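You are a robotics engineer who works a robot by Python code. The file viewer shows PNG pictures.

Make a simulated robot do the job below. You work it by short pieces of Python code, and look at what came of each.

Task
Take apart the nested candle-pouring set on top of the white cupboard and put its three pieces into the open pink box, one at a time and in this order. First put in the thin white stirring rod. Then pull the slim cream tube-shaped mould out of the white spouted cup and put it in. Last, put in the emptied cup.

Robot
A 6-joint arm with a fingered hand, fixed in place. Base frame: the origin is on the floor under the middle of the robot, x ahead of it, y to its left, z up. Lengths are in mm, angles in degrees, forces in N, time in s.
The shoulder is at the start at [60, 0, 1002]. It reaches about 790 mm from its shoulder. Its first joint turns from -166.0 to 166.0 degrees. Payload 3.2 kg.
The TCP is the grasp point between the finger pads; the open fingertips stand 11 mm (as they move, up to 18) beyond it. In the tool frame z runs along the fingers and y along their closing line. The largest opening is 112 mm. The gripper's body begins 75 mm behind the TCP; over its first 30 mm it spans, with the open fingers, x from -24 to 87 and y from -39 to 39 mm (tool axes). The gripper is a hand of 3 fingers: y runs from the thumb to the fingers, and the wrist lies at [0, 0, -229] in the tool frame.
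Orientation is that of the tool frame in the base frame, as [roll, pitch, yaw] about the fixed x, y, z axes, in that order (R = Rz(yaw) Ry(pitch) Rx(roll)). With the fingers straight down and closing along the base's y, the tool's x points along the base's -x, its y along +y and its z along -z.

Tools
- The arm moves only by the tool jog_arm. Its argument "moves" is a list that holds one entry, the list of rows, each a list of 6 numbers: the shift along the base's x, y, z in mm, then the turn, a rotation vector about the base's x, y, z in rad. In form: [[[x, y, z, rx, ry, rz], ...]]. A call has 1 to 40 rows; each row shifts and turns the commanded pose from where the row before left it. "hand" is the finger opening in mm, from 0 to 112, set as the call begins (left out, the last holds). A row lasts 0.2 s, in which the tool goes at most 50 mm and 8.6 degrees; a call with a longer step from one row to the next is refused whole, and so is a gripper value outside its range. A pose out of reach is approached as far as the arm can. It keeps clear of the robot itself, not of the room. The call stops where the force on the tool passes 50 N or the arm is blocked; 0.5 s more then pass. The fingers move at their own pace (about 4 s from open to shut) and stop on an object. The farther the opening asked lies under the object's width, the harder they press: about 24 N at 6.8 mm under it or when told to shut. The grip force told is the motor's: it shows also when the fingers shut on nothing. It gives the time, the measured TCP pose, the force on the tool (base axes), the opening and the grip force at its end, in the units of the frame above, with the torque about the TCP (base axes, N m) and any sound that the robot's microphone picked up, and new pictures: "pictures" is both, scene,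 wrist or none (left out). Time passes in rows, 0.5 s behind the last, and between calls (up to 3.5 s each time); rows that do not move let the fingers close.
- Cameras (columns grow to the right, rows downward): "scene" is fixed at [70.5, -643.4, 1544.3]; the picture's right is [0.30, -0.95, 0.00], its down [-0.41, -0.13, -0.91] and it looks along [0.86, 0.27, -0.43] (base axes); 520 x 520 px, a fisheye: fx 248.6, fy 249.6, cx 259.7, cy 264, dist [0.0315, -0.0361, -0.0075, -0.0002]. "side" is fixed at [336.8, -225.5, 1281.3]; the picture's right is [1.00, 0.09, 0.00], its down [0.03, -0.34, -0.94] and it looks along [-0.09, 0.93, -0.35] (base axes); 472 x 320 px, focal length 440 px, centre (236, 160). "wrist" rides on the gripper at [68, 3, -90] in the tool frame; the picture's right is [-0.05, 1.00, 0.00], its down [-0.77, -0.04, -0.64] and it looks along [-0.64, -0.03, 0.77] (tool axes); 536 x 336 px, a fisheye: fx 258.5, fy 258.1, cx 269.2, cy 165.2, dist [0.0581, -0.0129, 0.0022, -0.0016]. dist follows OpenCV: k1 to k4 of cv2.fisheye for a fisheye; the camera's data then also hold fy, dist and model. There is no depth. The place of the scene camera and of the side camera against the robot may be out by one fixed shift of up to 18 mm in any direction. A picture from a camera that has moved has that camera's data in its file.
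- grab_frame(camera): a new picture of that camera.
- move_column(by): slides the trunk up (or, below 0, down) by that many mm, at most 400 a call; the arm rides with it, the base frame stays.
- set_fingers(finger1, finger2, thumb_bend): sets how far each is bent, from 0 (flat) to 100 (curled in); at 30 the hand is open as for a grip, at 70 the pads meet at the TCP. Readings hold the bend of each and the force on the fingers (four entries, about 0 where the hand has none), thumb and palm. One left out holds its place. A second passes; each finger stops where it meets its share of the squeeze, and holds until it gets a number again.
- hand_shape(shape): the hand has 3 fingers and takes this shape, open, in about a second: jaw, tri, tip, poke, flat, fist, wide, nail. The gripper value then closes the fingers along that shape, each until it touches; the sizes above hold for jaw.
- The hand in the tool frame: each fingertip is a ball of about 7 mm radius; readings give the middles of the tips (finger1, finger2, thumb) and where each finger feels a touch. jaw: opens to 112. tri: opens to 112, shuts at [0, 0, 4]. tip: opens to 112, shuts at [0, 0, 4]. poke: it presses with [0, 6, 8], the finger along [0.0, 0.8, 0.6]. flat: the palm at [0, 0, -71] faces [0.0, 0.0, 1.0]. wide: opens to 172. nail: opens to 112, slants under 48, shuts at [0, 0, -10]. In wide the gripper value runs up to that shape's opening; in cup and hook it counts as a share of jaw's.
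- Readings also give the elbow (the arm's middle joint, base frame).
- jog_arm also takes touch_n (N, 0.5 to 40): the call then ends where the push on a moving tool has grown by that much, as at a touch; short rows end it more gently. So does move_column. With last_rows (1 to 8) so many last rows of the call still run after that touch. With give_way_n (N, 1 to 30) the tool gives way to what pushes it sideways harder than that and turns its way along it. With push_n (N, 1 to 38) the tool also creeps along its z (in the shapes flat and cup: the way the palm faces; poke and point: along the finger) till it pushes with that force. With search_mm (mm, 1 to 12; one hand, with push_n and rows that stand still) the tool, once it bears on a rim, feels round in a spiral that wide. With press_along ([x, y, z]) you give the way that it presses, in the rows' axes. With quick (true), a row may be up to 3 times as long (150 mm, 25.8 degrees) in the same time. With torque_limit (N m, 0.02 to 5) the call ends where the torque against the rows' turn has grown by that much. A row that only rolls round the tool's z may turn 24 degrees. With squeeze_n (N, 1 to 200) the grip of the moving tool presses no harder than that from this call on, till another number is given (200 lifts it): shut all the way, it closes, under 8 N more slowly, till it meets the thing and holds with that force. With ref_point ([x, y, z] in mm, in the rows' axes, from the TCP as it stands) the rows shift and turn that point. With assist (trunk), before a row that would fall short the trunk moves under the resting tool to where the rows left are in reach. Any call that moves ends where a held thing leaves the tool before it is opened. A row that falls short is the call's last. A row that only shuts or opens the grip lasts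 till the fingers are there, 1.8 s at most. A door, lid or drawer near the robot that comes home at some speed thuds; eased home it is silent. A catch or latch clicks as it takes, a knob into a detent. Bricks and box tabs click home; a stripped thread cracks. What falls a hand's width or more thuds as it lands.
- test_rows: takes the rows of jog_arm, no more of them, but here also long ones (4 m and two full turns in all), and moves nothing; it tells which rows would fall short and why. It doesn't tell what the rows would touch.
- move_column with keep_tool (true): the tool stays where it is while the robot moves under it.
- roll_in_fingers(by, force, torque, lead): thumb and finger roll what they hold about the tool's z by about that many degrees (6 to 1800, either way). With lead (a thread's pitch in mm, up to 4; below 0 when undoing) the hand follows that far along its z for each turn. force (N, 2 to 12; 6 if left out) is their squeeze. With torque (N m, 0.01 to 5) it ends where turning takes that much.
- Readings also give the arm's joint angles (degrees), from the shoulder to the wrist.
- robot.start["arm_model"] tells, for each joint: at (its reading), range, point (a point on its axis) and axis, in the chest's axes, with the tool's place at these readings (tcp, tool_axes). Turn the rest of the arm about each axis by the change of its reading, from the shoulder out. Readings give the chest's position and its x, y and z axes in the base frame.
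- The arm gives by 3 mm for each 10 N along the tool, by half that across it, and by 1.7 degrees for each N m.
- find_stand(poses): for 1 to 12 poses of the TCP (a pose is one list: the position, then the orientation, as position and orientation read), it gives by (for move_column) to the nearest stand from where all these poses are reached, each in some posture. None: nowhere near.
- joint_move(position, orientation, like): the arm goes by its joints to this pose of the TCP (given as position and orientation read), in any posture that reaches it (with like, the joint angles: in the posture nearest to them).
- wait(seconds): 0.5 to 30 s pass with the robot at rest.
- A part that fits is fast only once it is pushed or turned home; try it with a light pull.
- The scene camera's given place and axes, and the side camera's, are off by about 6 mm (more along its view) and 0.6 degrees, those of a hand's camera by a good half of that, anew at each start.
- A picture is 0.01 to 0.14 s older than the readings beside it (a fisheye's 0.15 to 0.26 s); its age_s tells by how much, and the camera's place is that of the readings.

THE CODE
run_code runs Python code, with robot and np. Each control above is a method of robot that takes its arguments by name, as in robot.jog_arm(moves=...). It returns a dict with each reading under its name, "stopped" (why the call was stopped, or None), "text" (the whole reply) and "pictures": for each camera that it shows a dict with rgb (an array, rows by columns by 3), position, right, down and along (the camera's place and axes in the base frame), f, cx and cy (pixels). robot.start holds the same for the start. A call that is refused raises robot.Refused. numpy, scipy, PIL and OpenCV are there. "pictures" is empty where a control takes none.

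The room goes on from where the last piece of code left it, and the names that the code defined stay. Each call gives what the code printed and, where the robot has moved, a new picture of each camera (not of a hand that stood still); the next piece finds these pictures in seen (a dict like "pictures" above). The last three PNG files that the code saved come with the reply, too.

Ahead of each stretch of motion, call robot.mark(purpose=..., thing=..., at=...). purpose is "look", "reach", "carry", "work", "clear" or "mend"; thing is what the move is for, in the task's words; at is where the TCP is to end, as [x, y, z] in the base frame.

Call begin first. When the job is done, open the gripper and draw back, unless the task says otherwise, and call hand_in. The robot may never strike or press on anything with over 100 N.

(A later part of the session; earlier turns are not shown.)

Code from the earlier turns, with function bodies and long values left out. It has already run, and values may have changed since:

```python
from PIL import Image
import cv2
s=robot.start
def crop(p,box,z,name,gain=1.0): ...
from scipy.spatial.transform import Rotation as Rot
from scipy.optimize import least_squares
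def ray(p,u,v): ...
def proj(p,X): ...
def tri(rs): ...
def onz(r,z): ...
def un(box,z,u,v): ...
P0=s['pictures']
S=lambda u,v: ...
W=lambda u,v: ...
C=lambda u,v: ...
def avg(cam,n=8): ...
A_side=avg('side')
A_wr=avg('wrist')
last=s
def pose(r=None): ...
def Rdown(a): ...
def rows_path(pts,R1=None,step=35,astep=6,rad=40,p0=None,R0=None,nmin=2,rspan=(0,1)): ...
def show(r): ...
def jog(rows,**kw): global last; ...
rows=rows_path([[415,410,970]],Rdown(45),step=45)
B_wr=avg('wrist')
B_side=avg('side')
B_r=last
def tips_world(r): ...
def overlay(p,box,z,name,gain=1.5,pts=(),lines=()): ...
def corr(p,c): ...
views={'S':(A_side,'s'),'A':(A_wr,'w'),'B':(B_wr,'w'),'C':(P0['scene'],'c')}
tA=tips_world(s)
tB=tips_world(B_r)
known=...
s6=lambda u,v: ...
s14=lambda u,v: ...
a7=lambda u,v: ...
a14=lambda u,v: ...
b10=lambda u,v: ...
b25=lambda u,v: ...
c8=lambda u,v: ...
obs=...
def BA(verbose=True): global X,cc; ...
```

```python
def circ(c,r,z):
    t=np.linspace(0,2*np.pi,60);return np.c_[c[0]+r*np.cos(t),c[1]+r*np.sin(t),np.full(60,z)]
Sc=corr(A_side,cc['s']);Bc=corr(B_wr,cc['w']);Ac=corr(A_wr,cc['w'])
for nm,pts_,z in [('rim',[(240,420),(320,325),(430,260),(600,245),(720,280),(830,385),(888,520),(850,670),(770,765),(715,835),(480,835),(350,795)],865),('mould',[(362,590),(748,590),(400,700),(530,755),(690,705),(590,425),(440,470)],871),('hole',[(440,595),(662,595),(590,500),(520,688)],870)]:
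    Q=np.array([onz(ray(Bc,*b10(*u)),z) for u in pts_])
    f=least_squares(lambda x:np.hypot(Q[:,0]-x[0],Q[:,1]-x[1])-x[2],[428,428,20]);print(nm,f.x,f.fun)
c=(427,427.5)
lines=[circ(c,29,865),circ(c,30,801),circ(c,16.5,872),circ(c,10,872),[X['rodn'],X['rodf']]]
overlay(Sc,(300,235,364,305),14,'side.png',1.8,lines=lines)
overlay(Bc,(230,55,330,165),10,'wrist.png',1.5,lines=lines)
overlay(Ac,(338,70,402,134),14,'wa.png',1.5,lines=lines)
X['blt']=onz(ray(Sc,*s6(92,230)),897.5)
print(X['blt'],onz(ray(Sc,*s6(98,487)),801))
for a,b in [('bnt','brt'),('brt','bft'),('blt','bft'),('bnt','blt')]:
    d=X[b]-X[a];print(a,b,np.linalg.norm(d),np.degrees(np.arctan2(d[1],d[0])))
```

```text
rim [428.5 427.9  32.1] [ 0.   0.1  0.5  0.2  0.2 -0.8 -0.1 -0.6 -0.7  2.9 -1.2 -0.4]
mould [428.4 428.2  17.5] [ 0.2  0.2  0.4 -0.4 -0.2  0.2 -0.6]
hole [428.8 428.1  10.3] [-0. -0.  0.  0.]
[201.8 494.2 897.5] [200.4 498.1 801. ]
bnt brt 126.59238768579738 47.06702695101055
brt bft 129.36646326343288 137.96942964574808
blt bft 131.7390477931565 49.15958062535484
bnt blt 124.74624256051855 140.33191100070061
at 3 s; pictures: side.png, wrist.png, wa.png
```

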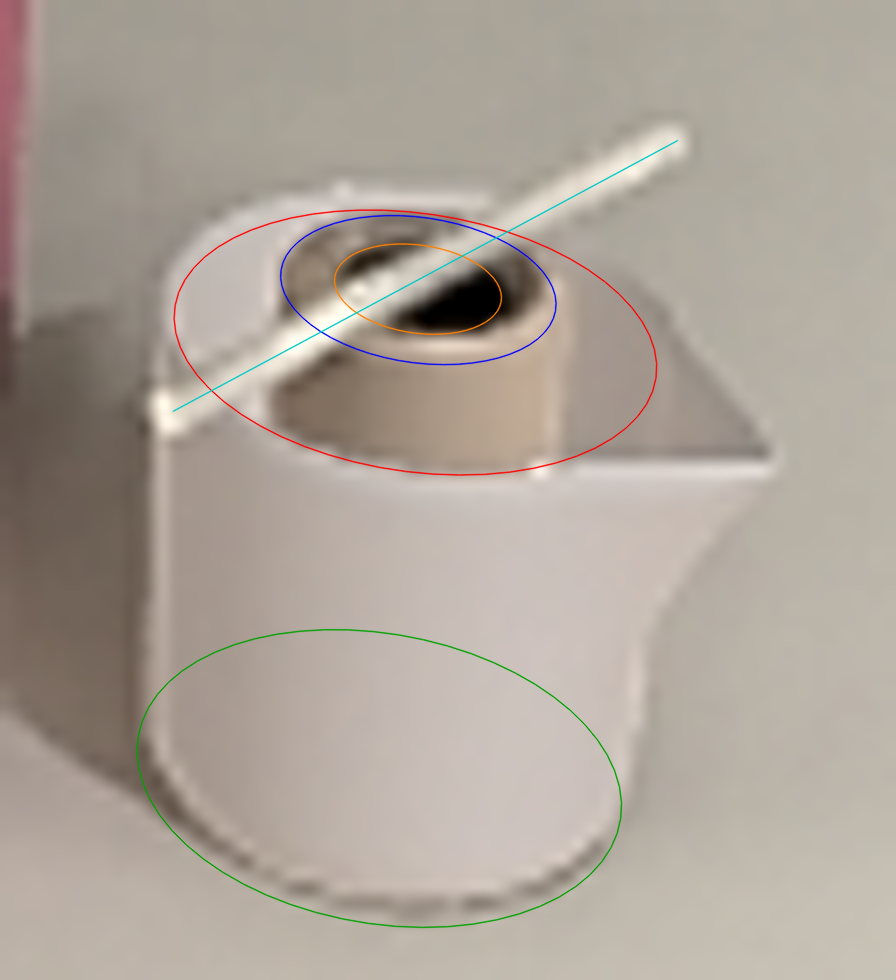

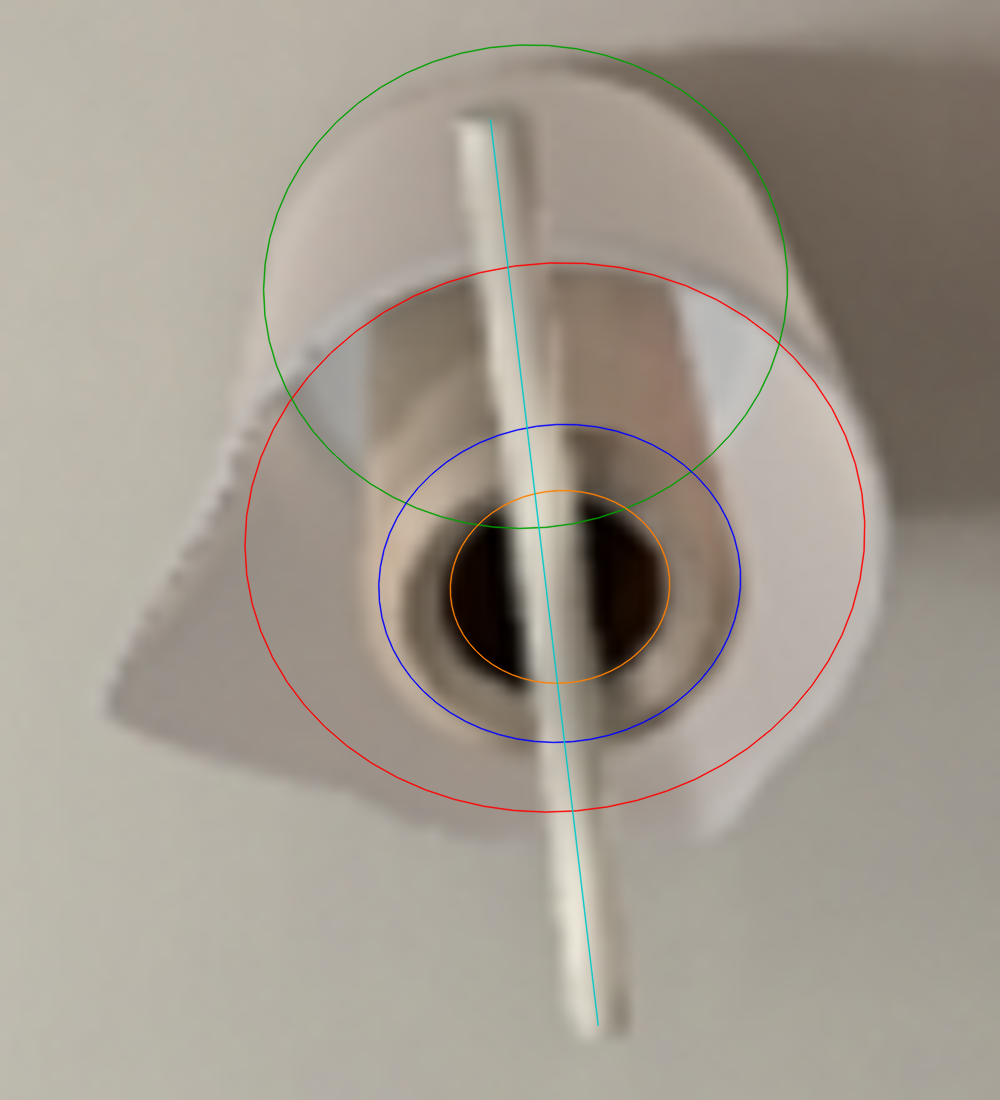

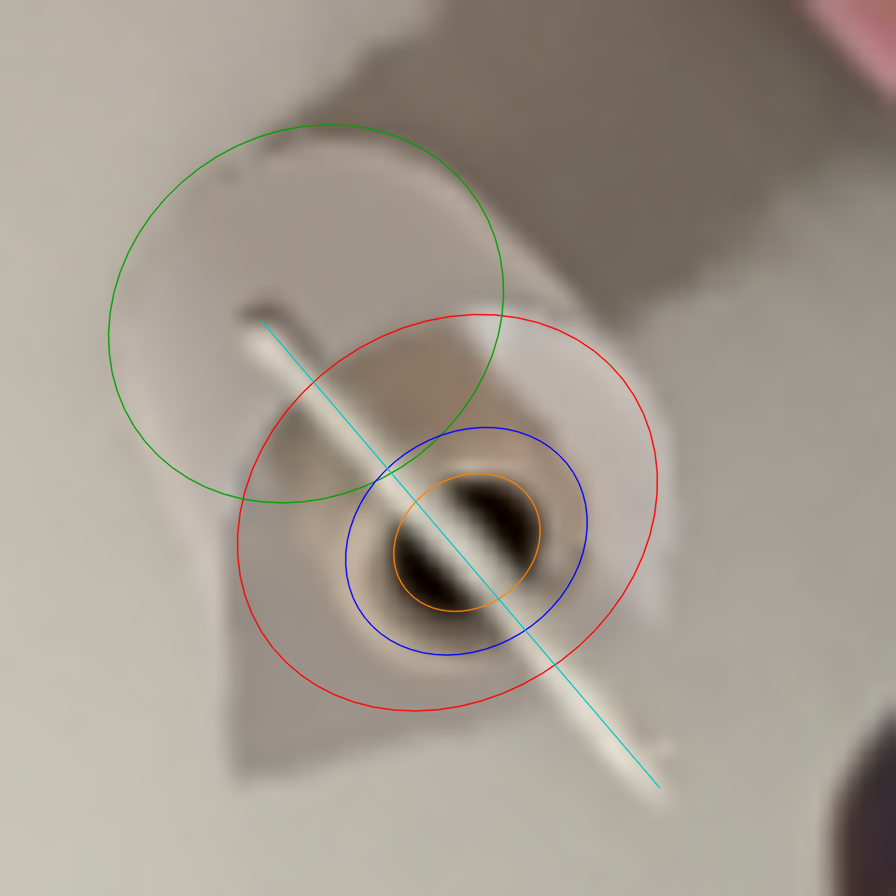

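```python
def go(pts,R1=None,step=35,astep=6,rad=40,nmin=2,rspan=(0,1),extra=0,**kw):
    rows=rows_path(pts,R1,step,astep,rad,nmin=nmin,rspan=rspan)+[[0.]*6]*extra
    t=robot.test_rows(moves=[rows])['text']
    if 'would fall short' in t and 'would fall short: none' not in t.lower():
        print('NOT MOVED',len(rows),t);return None
    print(len(rows),t.split('\n')[0])
    return jog(rows,**kw)
rc=(X['rodn']+X['rodf'])/2;rd=X['rodf']-X['rodn'];rd/=np.linalg.norm(rd)
ra=np.degrees(np.arctan2(rd[1],rd[0]));g=rc-33*rd;print(rc,ra,g)
robot.mark(purpose='reach',thing='thin white stirring rod',at=[float(g[0]),float(g[1]),878.5])
if go([[g[0],g[1],903]],Rdown(ra),step=18,hand=30):
    D_wr=avg('wrist');D_side=avg('side');D_r=last
    c=(428.5,428)
    lines=[circ(c,31.5,865),circ(c,17.5,871),[X['rodn'],X['rodf']]]
    overlay(corr(D_wr,cc['w']),(170,60,370,270),5,'wrist.png',1.5,lines=lines,pts=tips_world(last))
    overlay(corr(D_side,cc['s']),(280,205,370,305),10,'side.png',1.8,lines=lines,pts=tips_world(last))
```

```text
[428.9 427.9 874.4] 44.49144462921266 [405.4 404.8 874.4]
NOT MOVED 8 would fall short: row 4, 6 (row 4: joint 3 at its end (1 is at the shoulder); short by 17.0 mm and 1.0 degrees; another posture of the arm reaches the last pose; with assist the robot looks for a place from which the rows are in reach)
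fingertips at the last pose, as now bent (base frame): [[361.0, 435.0, 899.0], [375.0, 449.0, 899.0], [441.0, 368.0, 900.0]]
at 3 s; pictures: scene, wrist, side
```

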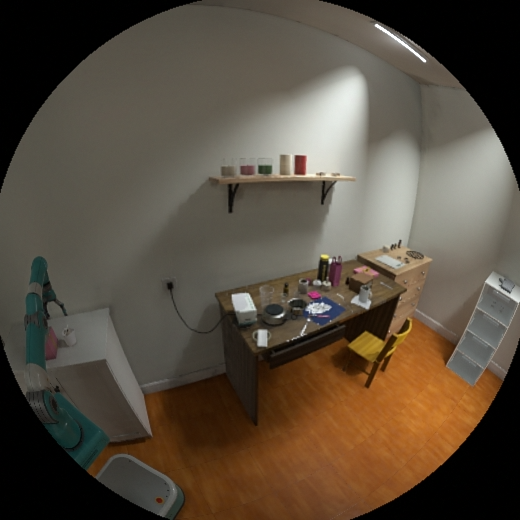

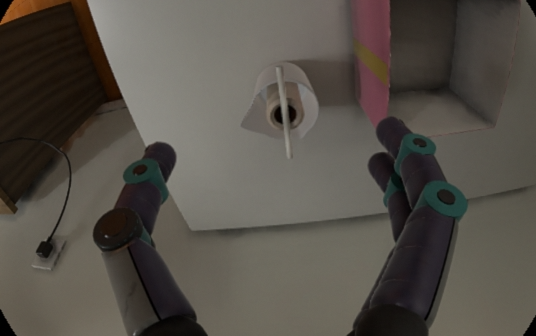

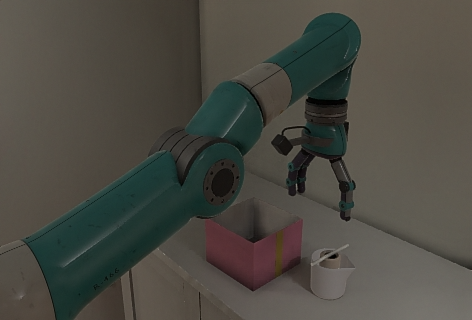

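```python
AM=s['arm_model']
def fk(q,chest=None):
    chest=np.array(last['chest position']) if chest is None else np.array(chest)
    p=np.array(AM['tcp'],float);R=Rot.from_matrix(np.array(AM['tool_axes']).T)
    for i in range(6,-1,-1):
        ax=np.array(AM['axis'][i],float)
        if np.linalg.norm(ax)<.5: continue
        Ri=Rot.from_rotvec(ax/np.linalg.norm(ax)*np.radians(q[i]-AM['at'][i]));o=np.array(AM['point'][i])
        p=o+Ri.apply(p-o);R=Ri*R
    return p+chest,R
def ik(p,R,q0=(-48,55,0,40,-50,130,-130),chest=None):
    def f(x):
        pp,RR=fk(np.insert(x,2,0),chest);return np.r_[pp-p,200*(RR*R.inv()).as_rotvec()]
    r=least_squares(f,np.delete(np.array(q0,float),2));return np.insert(r.x,2,0),round(float(np.linalg.norm(r.fun)),1)
q0=np.array(last['joint angles']);print(fk(q0)[0],last['position'])
for z in (940,930,903,878):
    print(z,ik(np.array([g[0]-2,g[1]-3,z]),Rdown(ra)))
q1,_=ik(np.array([402,400,935]),Rdown(ra))
for t in np.linspace(0,1,7):
    pp,RR=fk(q0+(q1-q0)*t);print(pp,RR.as_euler('xyz',degrees=True))
```

```text
[399.5 392.4 993.4] [399.5, 390.6, 993.8]
940 (array([ -49.4,   56.4,    0. ,   34.2,  -34.8,  108.6, -119.9]), 0.0)
930 (array([ -49.4,   55.9,    0. ,   37.4,  -33. ,  104.8, -118.1]), 0.0)
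903 (array([ -49.4,   55.7,    0. ,   43.7,  -29.3,   96.6, -114.4]), 0.0)
878 (array([ -49.4,   56.4,    0. ,   47.7,  -26.7,   90.4, -111.8]), 0.0)
[399.5 392.4 993.4] [ 179.9    0.3 -140.4]
[402.2 392.8 984.6] [-179.5   -0.1 -139.2]
[404.1 393.6 975.4] [-179.1   -0.4 -138.1]
[405.  394.9 965.7] [-179.    -0.5 -137.1]
[405.  396.5 955.7] [-179.1   -0.5 -136.3]
[404.  398.2 945.5] [-179.4   -0.3 -135.8]
[402. 400. 935.] [-180.     0.  -135.5]
at 3 s; pictures: none, as the robot has not moved
```

```python
robot.mark(purpose='reach',thing='thin white stirring rod',at=[float(g[0]),float(g[1]),878.5])
q1,_=ik(np.array([403,402,940]),Rdown(ra))
last=robot.joint_move(position=[403,400,940],orientation=[float(a) for a in Rdown(ra).as_euler('xyz',degrees=True)],like=[float(a) for a in q1]);show(last)
if last['stopped'] is None and go([[g[0],g[1],903]],Rdown(ra),step=7,hand=30):
    D_wr=avg('wrist');D_side=avg('side');D_r=last
    c=(428.5,428)
    lines=[circ(c,31.5,865),circ(c,17.5,871),[X['rodn'],X['rodf']]]
    overlay(corr(D_wr,cc['w']),(170,60,370,270),5,'wrist.png',1.5,lines=lines,pts=tips_world(last))
    overlay(corr(D_side,cc['s']),(280,205,370,305),10,'side.png',1.8,lines=lines,pts=tips_world(last))
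```

```text
stopped None
t 3.8
position [402.7, 400.7, 940.0]
orientation [179.9, 0.1, -135.4]
wrist_force [0.0, -0.7, 0.2]
ft_torque [0.01, -0.01, 0.03]
gripper_width 89.9
grasp_force 0.0
bend [38.0, 38.0, 38.0]
finger forces [0.1, 0.0, 0.0, 0.0, 0.1, 0.1]
fingertips [[9.8, 52.1, 4.8], [-10.2, 51.6, 4.9], [0.7, -52.6, 3.7]]
joint angles [-49.4, 56.1, 0.0, 34.9, -34.5, 107.9, -119.8]
8 every row is in reach
stopped None
t 5.8
position [405.9, 403.7, 901.0]
orientation [179.9, 0.2, -135.4]
wrist_force [0.8, -0.1, 0.1]
ft_torque [-0.02, 0.01, 0.02]
gripper_width 29.4
grasp_force 0.2
bend [60.0, 60.0, 59.0]
finger forces [0.0, 0.0, 0.1, 0.0, 0.0, 0.1]
fingertips [[9.5, 21.4, 3.9], [-10.3, 20.7, 4.3], [0.2, -23.0, 3.1]]
joint angles [-49.4, 57.6, 0.0, 39.9, -30.3, 99.0, -115.5]
+ joints allow a turn about the tool's z of [280.0, -50.0]
at 6 s; pictures: scene, wrist, side, wrist.png, side.png
```

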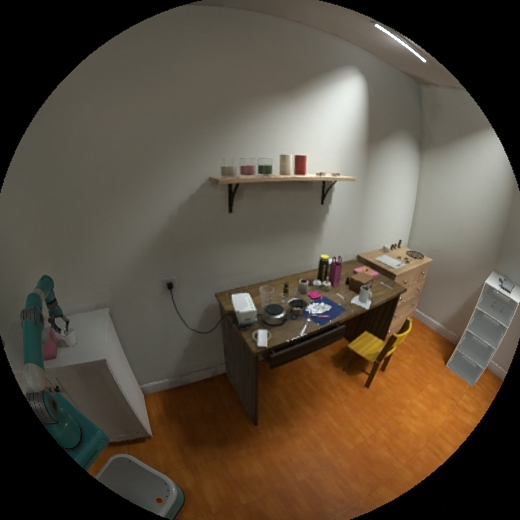

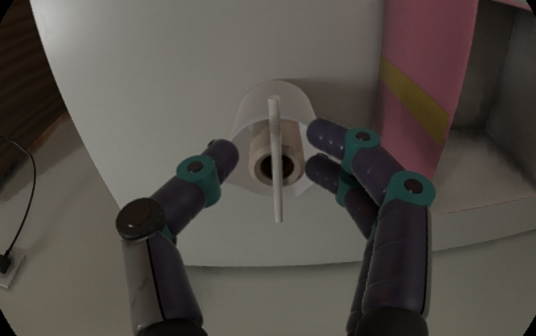

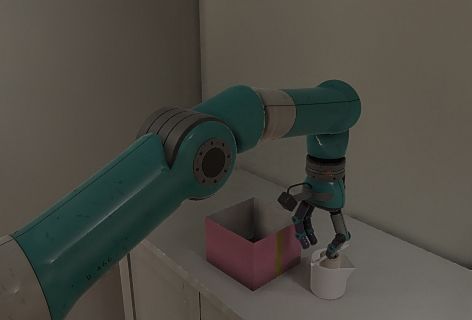

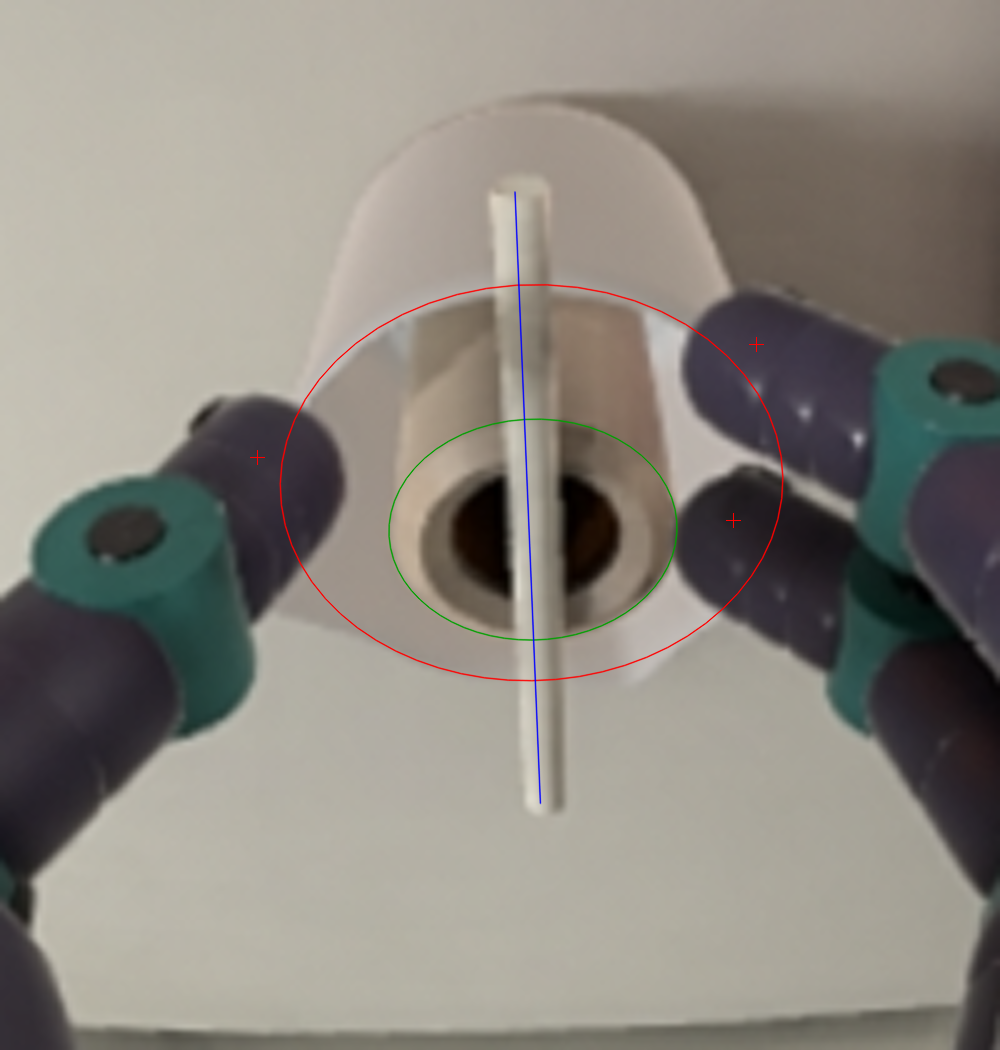

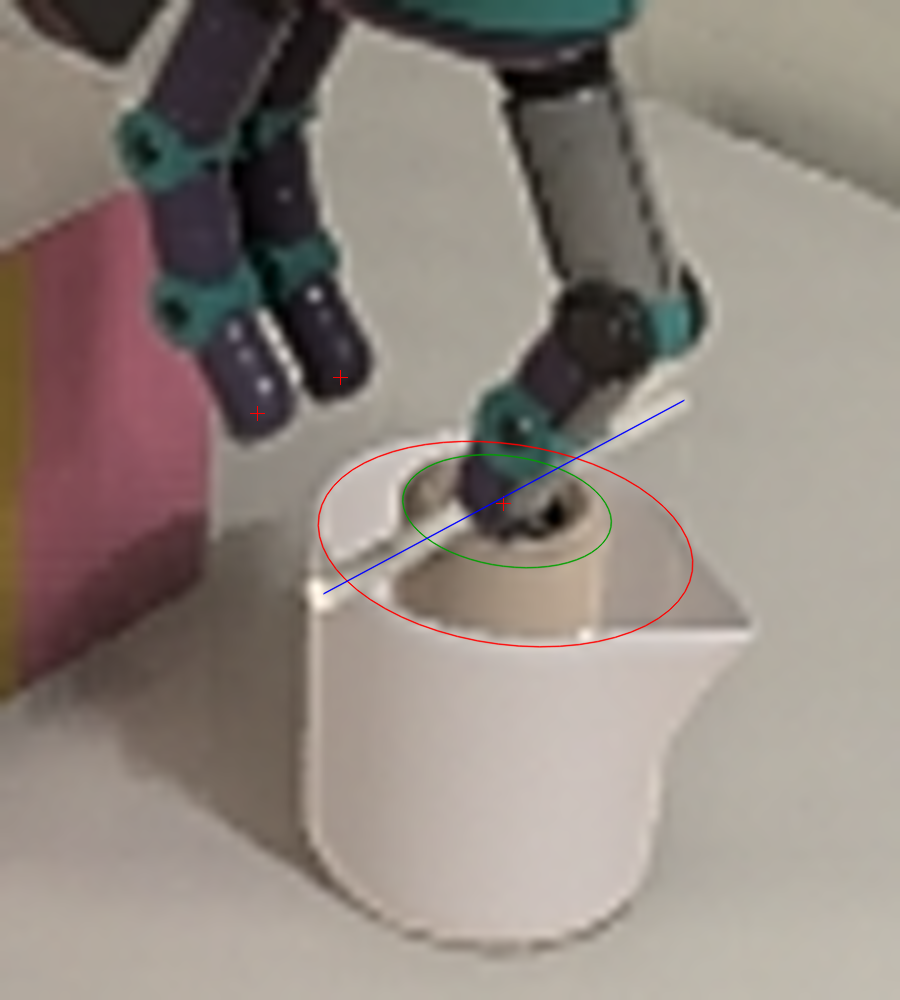

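```python
views['D']=(D_wr,'w');tD=tips_world(D_r)
d5=lambda u,v:un((170,60),5,u,v);ds=lambda u,v:un((280,205),10,u,v)
known+=[('D',tD[0],d5(755,362),1.2),('D',tD[1],d5(741,536),1.2),('D',tD[2],d5(266,476),1.2),
('S',tD[0],ds(258,408),.5),('S',tD[1],ds(337,368),.5),('S',tD[2],ds(500,500),.8)]
obs['rodn']['D']=d5(520,187);obs['rodf']['D']=d5(544,799);obs['mtop']['D']=d5(537,542)
BA()
crop(D_wr,(210,70,340,230),7,'wrist.png',1.7)
```

```text
{'s': array([ -7.6,  -3.8, -10.1,  -0.2,  -0.1,   0.2]), 'w': array([-1.5, -1.9, -0.1, -0.1, -0.2,  0.1]), 'c': array([ 2.3,  7. , -6.2, -0.1, -0.1, -0.3])} 14.608026489059734
rodn [394.8 394.4 873.4] [0.7 0.8 1.4] {'S': array([ 0.1, -0. ]), 'A': array([ 0.4, -0.4]), 'B': array([ 0. , -0.4]), 'D': array([-0.6,  0.5])}
rodf [463.  461.2 873.1] [1.  1.5 1.6] {'S': array([-0. ,  0.1]), 'A': array([-0.3, -0.4]), 'B': array([0.3, 0.3]), 'C': array([ 0. , -0.2]), 'D': array([-0.5,  0.3])}
spout [466.9 403.  864.1] [1.  1.2 1.5] {'S': array([-0.2,  0.1]), 'A': array([-0.1,  0.2]), 'B': array([0.1, 0.2]), 'C': array([ 0.4, -0. ])}
mtop [427.3 427.2 872.5] [0.9 1.2 1.5] {'S': array([-0.2,  0. ]), 'A': array([ 0.3, -0.4]), 'B': array([-0.9,  0.6]), 'D': array([ 0.2, -0.3])}
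bnt [297.5 414.6 895.7] [0.8 1.6 1.8] {'S': array([-0.1,  0.1]), 'A': array([0. , 0.2]), 'C': array([-0.5, -0.3])}
bnb [297.1 412.4 799.8] [1.  1.9 2.3] {'S': array([-0.2, -0. ]), 'A': array([0.1, 0.3]), 'C': array([0.5, 0.3])}
brt [384.1 507.4 897.3] [1.  2.3 2. ] {'S': array([-0., -0.]), 'A': array([0., 0.]), 'C': array([ 0.5, -0.1])}
bft [287.7 594.  897.7] [1.  2.8 2.2] {'S': array([0., 0.]), 'A': array([-0.1,  0.1]), 'B': array([0.1, 0.1]), 'C': array([-0.7,  0.5])}
brb [384.2 508.6 800.1] [0.9 2.3 2.6] {'S': array([ 0.1, -0. ]), 'B': array([ 0.1, -0.1])}
cfar [749.3 466.9 799.9] [7.8 3.8 6.2] {'A': array([-0.5,  0.1]), 'B': array([0.5, 0.1]), 'C': array([-0.2, -0.3])}
cnear [452.6 172.5 800.2] [3.1 1.7 5.4] {'A': array([0. , 0.1]), 'C': array([-0.1,  0.2])}
[array([-0.1, -0. ]), array([-0.1,  0.6]), array([ 0.3, -0.5]), array([ 0.6, -0.3]), array([ 0.1, -0.9]), array([0.9, 1. ]), array([-0.2,  1.1]), array([0.9, 0.6]), array([ 0.7, -2.2]), array([-1., -2.]), array([-1.1, -2.6]), array([-0.1,  0. ]), array([0.3, 0.4]), array([ 0.3, -0.2])]
at 6 s; pictures: wrist.png
```

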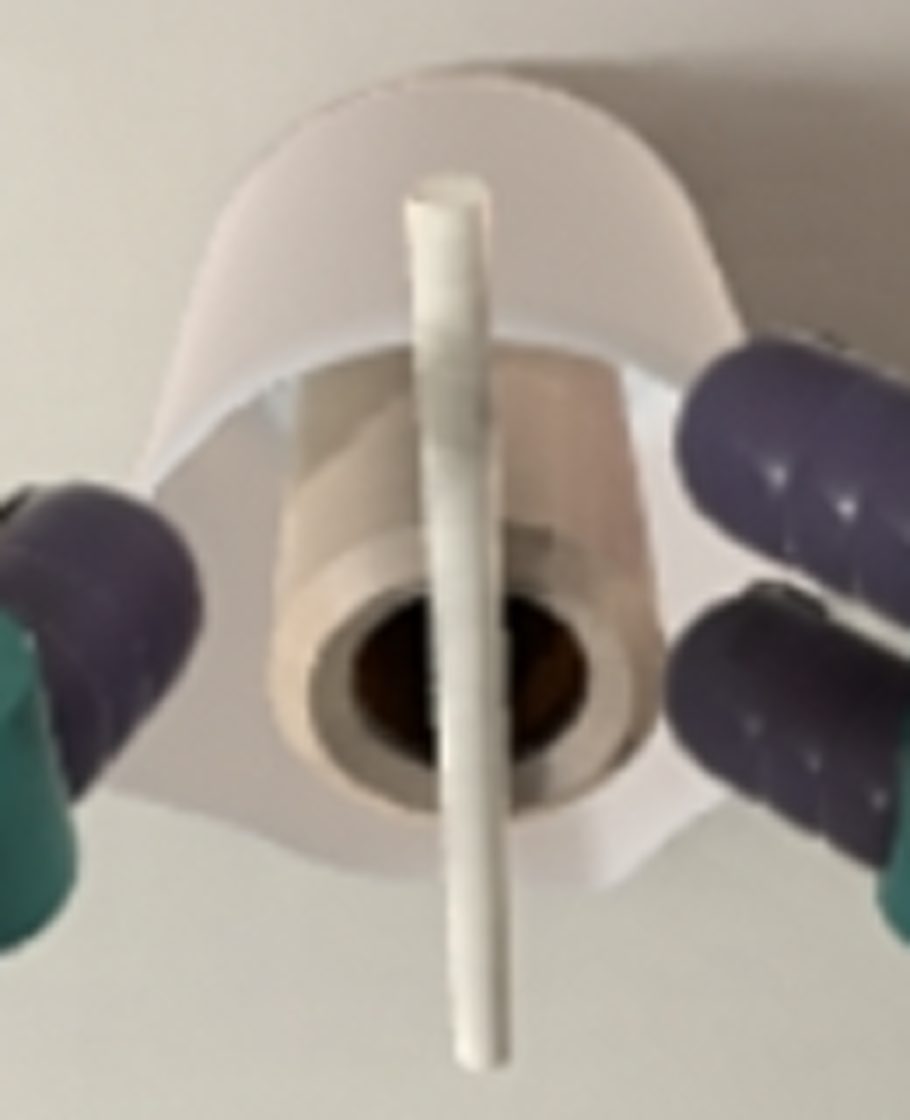

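```python
rc=(X['rodn']+X['rodf'])/2;rd=X['rodf']-X['rodn'];rd/=np.linalg.norm(rd);g=rc-33*rd
robot.mark(purpose='reach',thing='thin white stirring rod',at=[float(g[0]),float(g[1]),877.5])
go([[g[0],g[1],877.7]],Rdown(ra),step=7,hand=18,touch_n=4)
def look(lines=(),wb=(170,60,370,270),wz=5,sb=(280,205,370,305),sz=10):
    global Lw,Ls
    Lw=avg('wrist',5);Ls=avg('side',5)
    overlay(corr(Lw,cc['w']),wb,wz,'wrist.png',1.6,lines=lines,pts=tips_world(last))
    overlay(corr(Ls,cc['s']),sb,sz,'side.png',1.8,lines=lines,pts=tips_world(last))
look([[X['rodn'],X['rodf']]]);print(tips_world(last))
```

```text
5 every row is in reach
stopped None
t 7.3
position [404.7, 405.5, 879.2]
orientation [-179.6, -0.2, -135.6]
wrist_force [-0.2, 0.4, -0.1]
ft_torque [-0.01, 0.03, 0.03]
gripper_width 17.5
grasp_force 0.1
bend [64.0, 64.0, 64.0]
finger forces [0.0, 0.0, 0.0, 0.1, 0.0, 0.1]
fingertips [[10.8, 14.8, 3.5], [-10.7, 14.4, 3.8], [-0.3, -16.1, 4.0]]
joint angles [-49.7, 58.5, 0.0, 43.4, -28.4, 93.7, -112.8]
+ joints allow a turn about the tool's z of [280.0, -60.0]
[[386.6 408.5 875.6]
 [402.3 423.2 875.3]
 [416.2 394.2 875.3]]
at 7 s; pictures: scene, wrist, side, wrist.png, side.png
```

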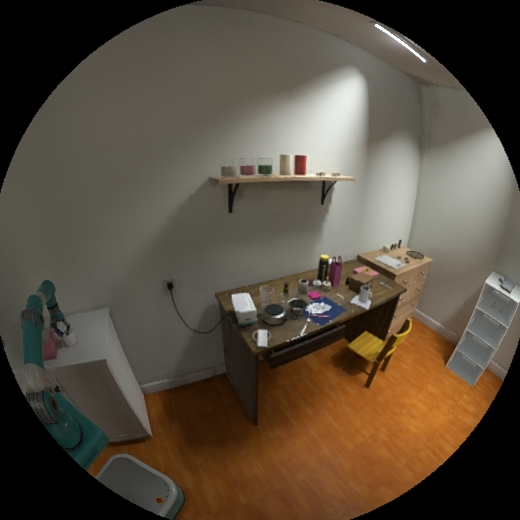

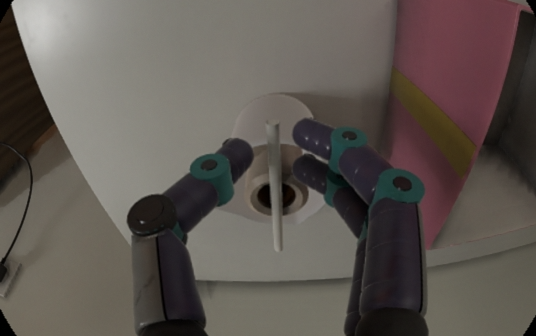

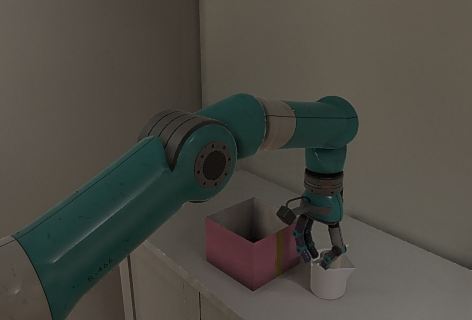

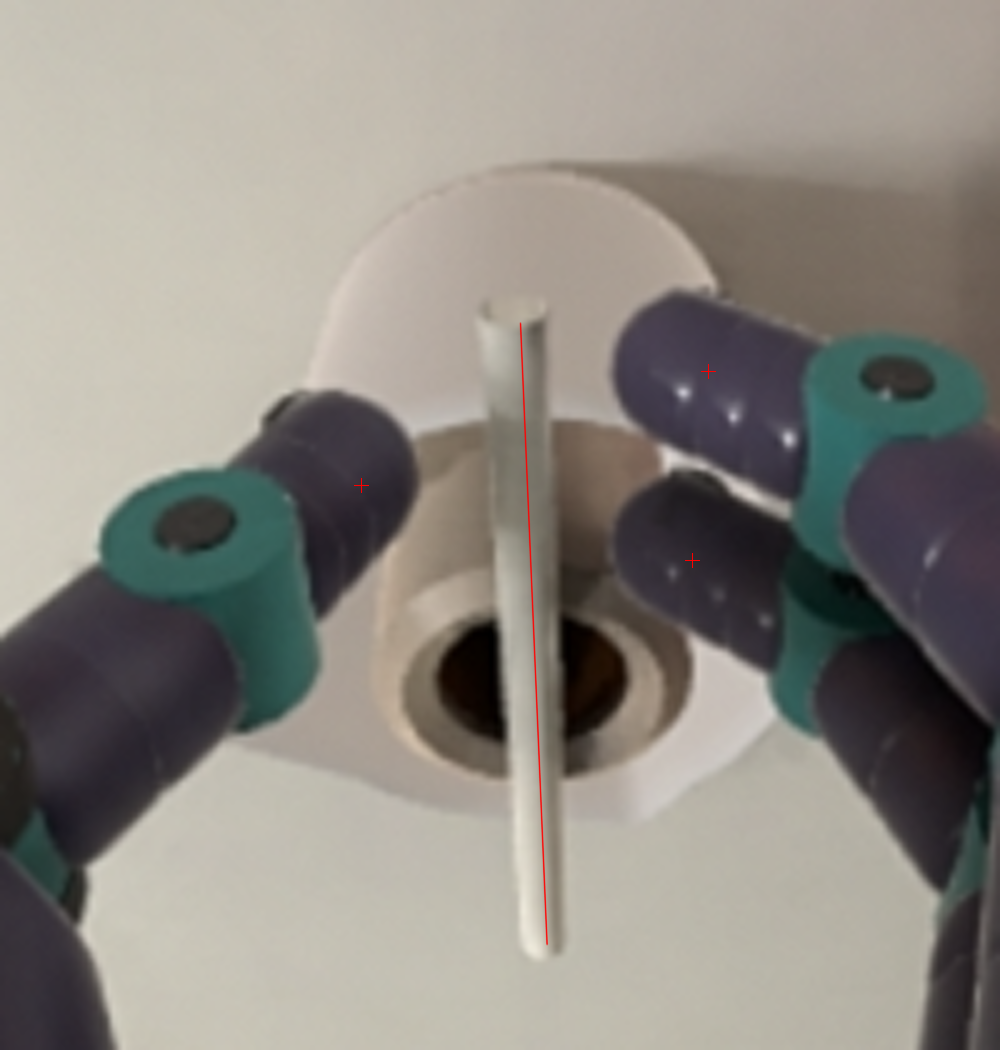

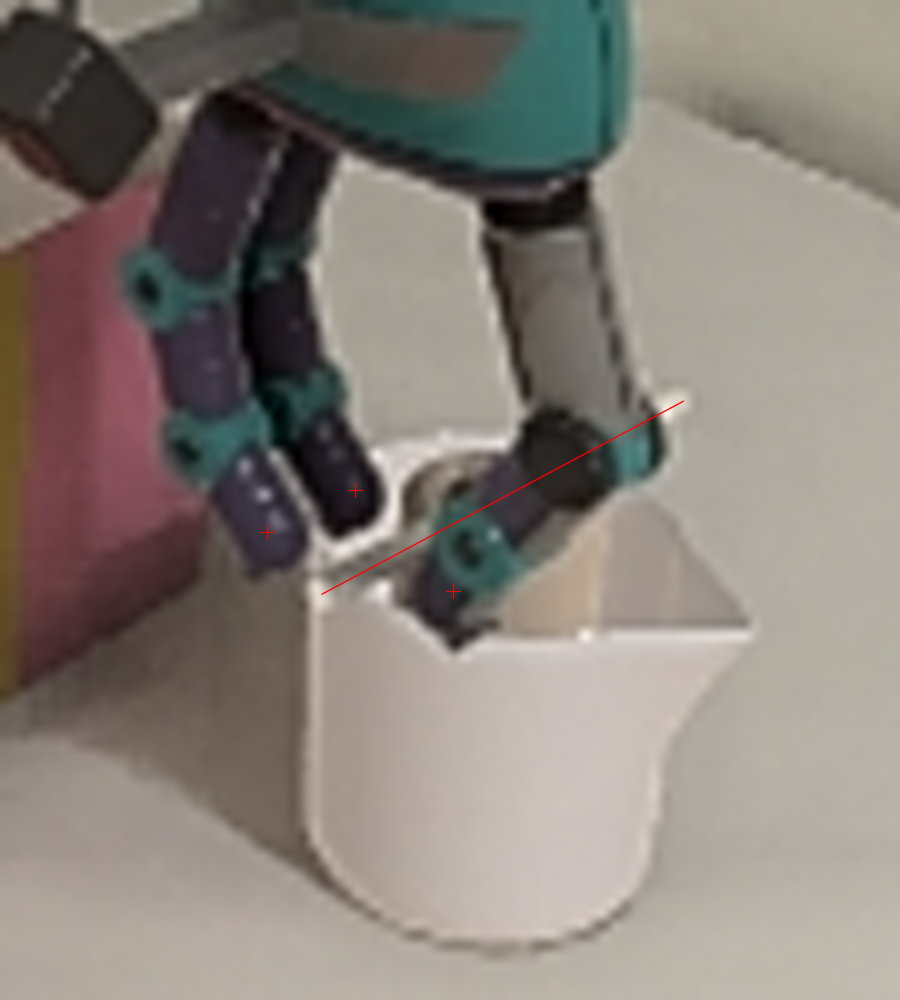

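```python
robot.mark(purpose='reach',thing='thin white stirring rod',at=[405,405,878])
jog([[0.]*6]*4,hand=0,squeeze_n=8)
look([[X['rodn'],X['rodf']]])
```

```text
stopped None
t 9.4
position [404.6, 405.5, 879.3]
orientation [-179.6, -0.2, -135.6]
wrist_force [0.6, 0.4, -0.3]
ft_torque [0.01, 0.03, 0.01]
gripper_width 0.0
grasp_force 5.3
bend [71.0, 71.0, 71.0]
finger forces [0.0, 0.0, 0.0, 0.0, 0.0, 0.1]
fingertips [[10.1, 4.7, 2.3], [-10.3, 5.4, 2.9], [0.3, -2.5, 1.6]]
joint angles [-49.7, 58.5, 0.0, 43.4, -28.4, 93.7, -112.8]
+ mean force [-0.01, -0.05, -0.04]
+ joints allow a turn about the tool's z of [280.0, -60.0]
at 9 s; pictures: scene, wrist, side, wrist.png, side.png
```

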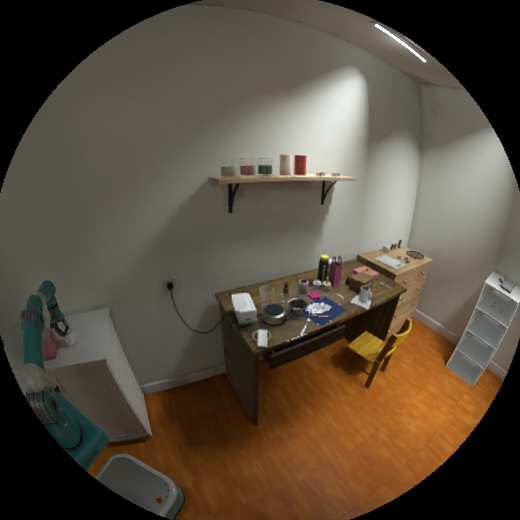

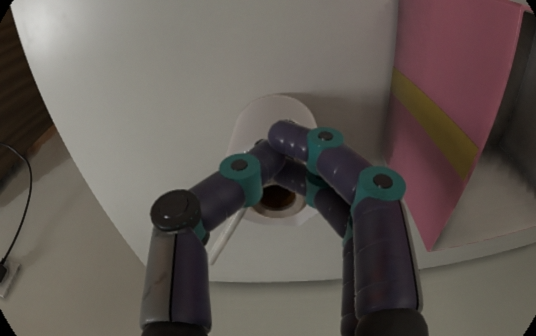

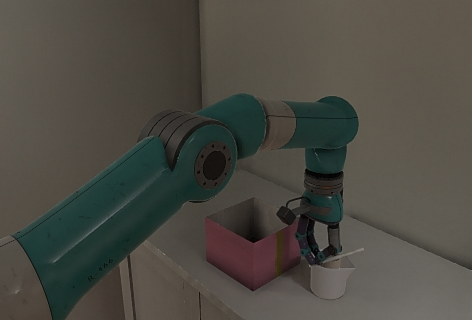

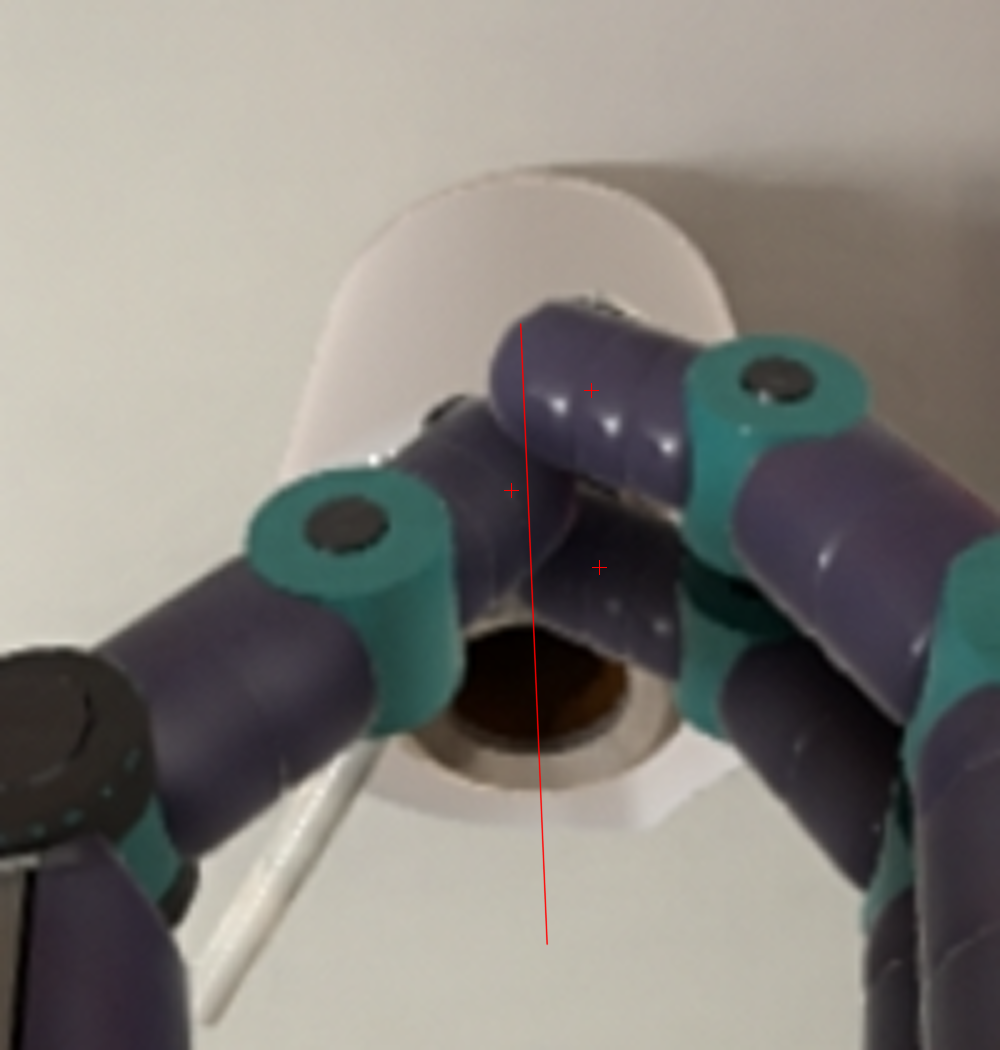

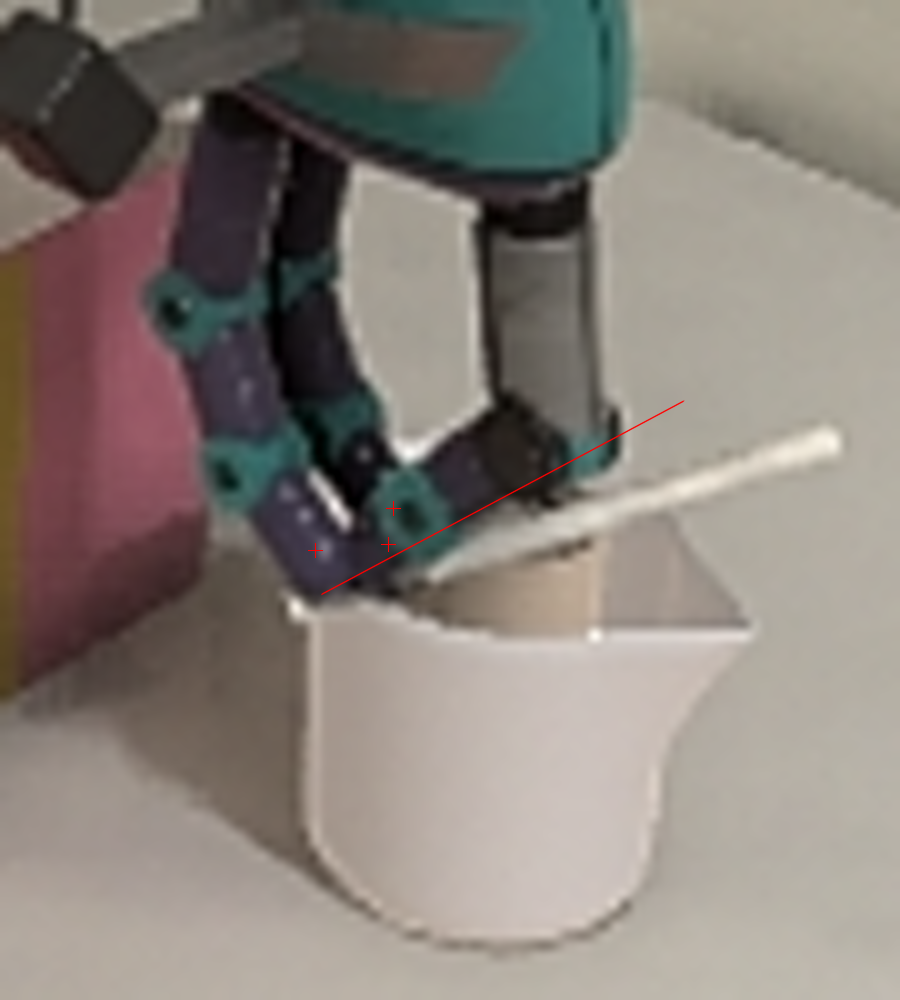

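```python
print(last['text'])
Ew=corr(Lw,cc['w']);Es=corr(Ls,cc['s'])
F,e=tri([ray(Ew,*d5(208,1018)),ray(Es,*ds(835,440))]);print(F,e)
o,d=ray(Es,*ds(293,608))
ts=np.linspace(650,800,1500);Q=o+ts[:,None]*d;Ld=np.linalg.norm(Q-F,axis=1);i=np.argmin(abs(Ld-95.5));N=Q[i];print(N,Ld.min(),(proj(Ew,N)[0]-[170,60]+.5)*5)
# plane from wrist
o1,d1=ray(Ew,*d5(208,1018));_,d2=ray(Ew,*d5(362,745));n=np.cross(d1,d2)
N2=o+d*((o1-o)@n)/(d@n);print(N2,np.linalg.norm(N2-F))
c=np.array([428.5,428])
for t in np.linspace(0,1,11):
    p=N+(F-N)*t;print(round(t,1),p,round(np.linalg.norm(p[:2]-c),1))
crop(Lw,(190,80,340,280),6,'wrist.png',1.8);crop(Ls,(295,225,375,305),12,'side.png',1.8)
Lc=avg('scene');crop(Lc,(45,310,95,355),16,'scene.png',1.5)
```

```text
t: 9.4
position: [404.6, 405.5, 879.3]
orientation: [-179.6, -0.2, -135.6]
wrist_force: [0.6, 0.4, -0.3]
mean force: [-0.01, -0.05, -0.04]
ft_torque: [0.01, 0.03, 0.01]
gripper_width: 0.0
grasp_force: 5.3
shape: jaw
bend: [71.0, 71.0, 71.0]
finger forces: [0.0, 0.0, 0.0, 0.0, 0.0, 0.1]
fingertips: [[10.1, 4.7, 2.3], [-10.3, 5.4, 2.9], [0.3, -2.5, 1.6]]
joint angles: [-49.7, 58.5, 0.0, 43.4, -28.4, 93.7, -112.8]
elbow: [230.3, 207.5, 1126.1]
joints allow a turn about the tool's z of: [280.0, -60.0]
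trunk travel left (down, up): [-485.0, 105.0]
chest position: [0.5, 2.1, 1002.0]
chest axes: [[1.0, 0.0, 0.0], [0.0, 1.0, -0.0002], [0.0, 0.0002, 1.0]]
[481.2 421.9 891.4] [np.float64(1.0796188752513651), np.float64(1.0796188752511502)]
[391.7 407.8 861.3] 95.47430103281546 [646.5 320.8]
[391.2 402.5 864.8] 95.86194926303016
0.0 [391.7 407.8 861.3] 42.0
0.1 [400.6 409.2 864.3] 33.6
0.2 [409.6 410.6 867.3] 25.7
0.3 [418.6 412.1 870.3] 18.8
0.4 [427.5 413.5 873.4] 14.6
0.5 [436.5 414.9 876.4] 15.4
0.6 [445.4 416.3 879.4] 20.6
0.7 [454.4 417.7 882.4] 27.8
0.8 [463.3 419.1 885.4] 35.9
0.9 [472.3 420.5 888.4] 44.4
1.0 [481.2 421.9 891.4] 53.1
at 9 s; pictures: wrist.png, side.png, scene.png
```

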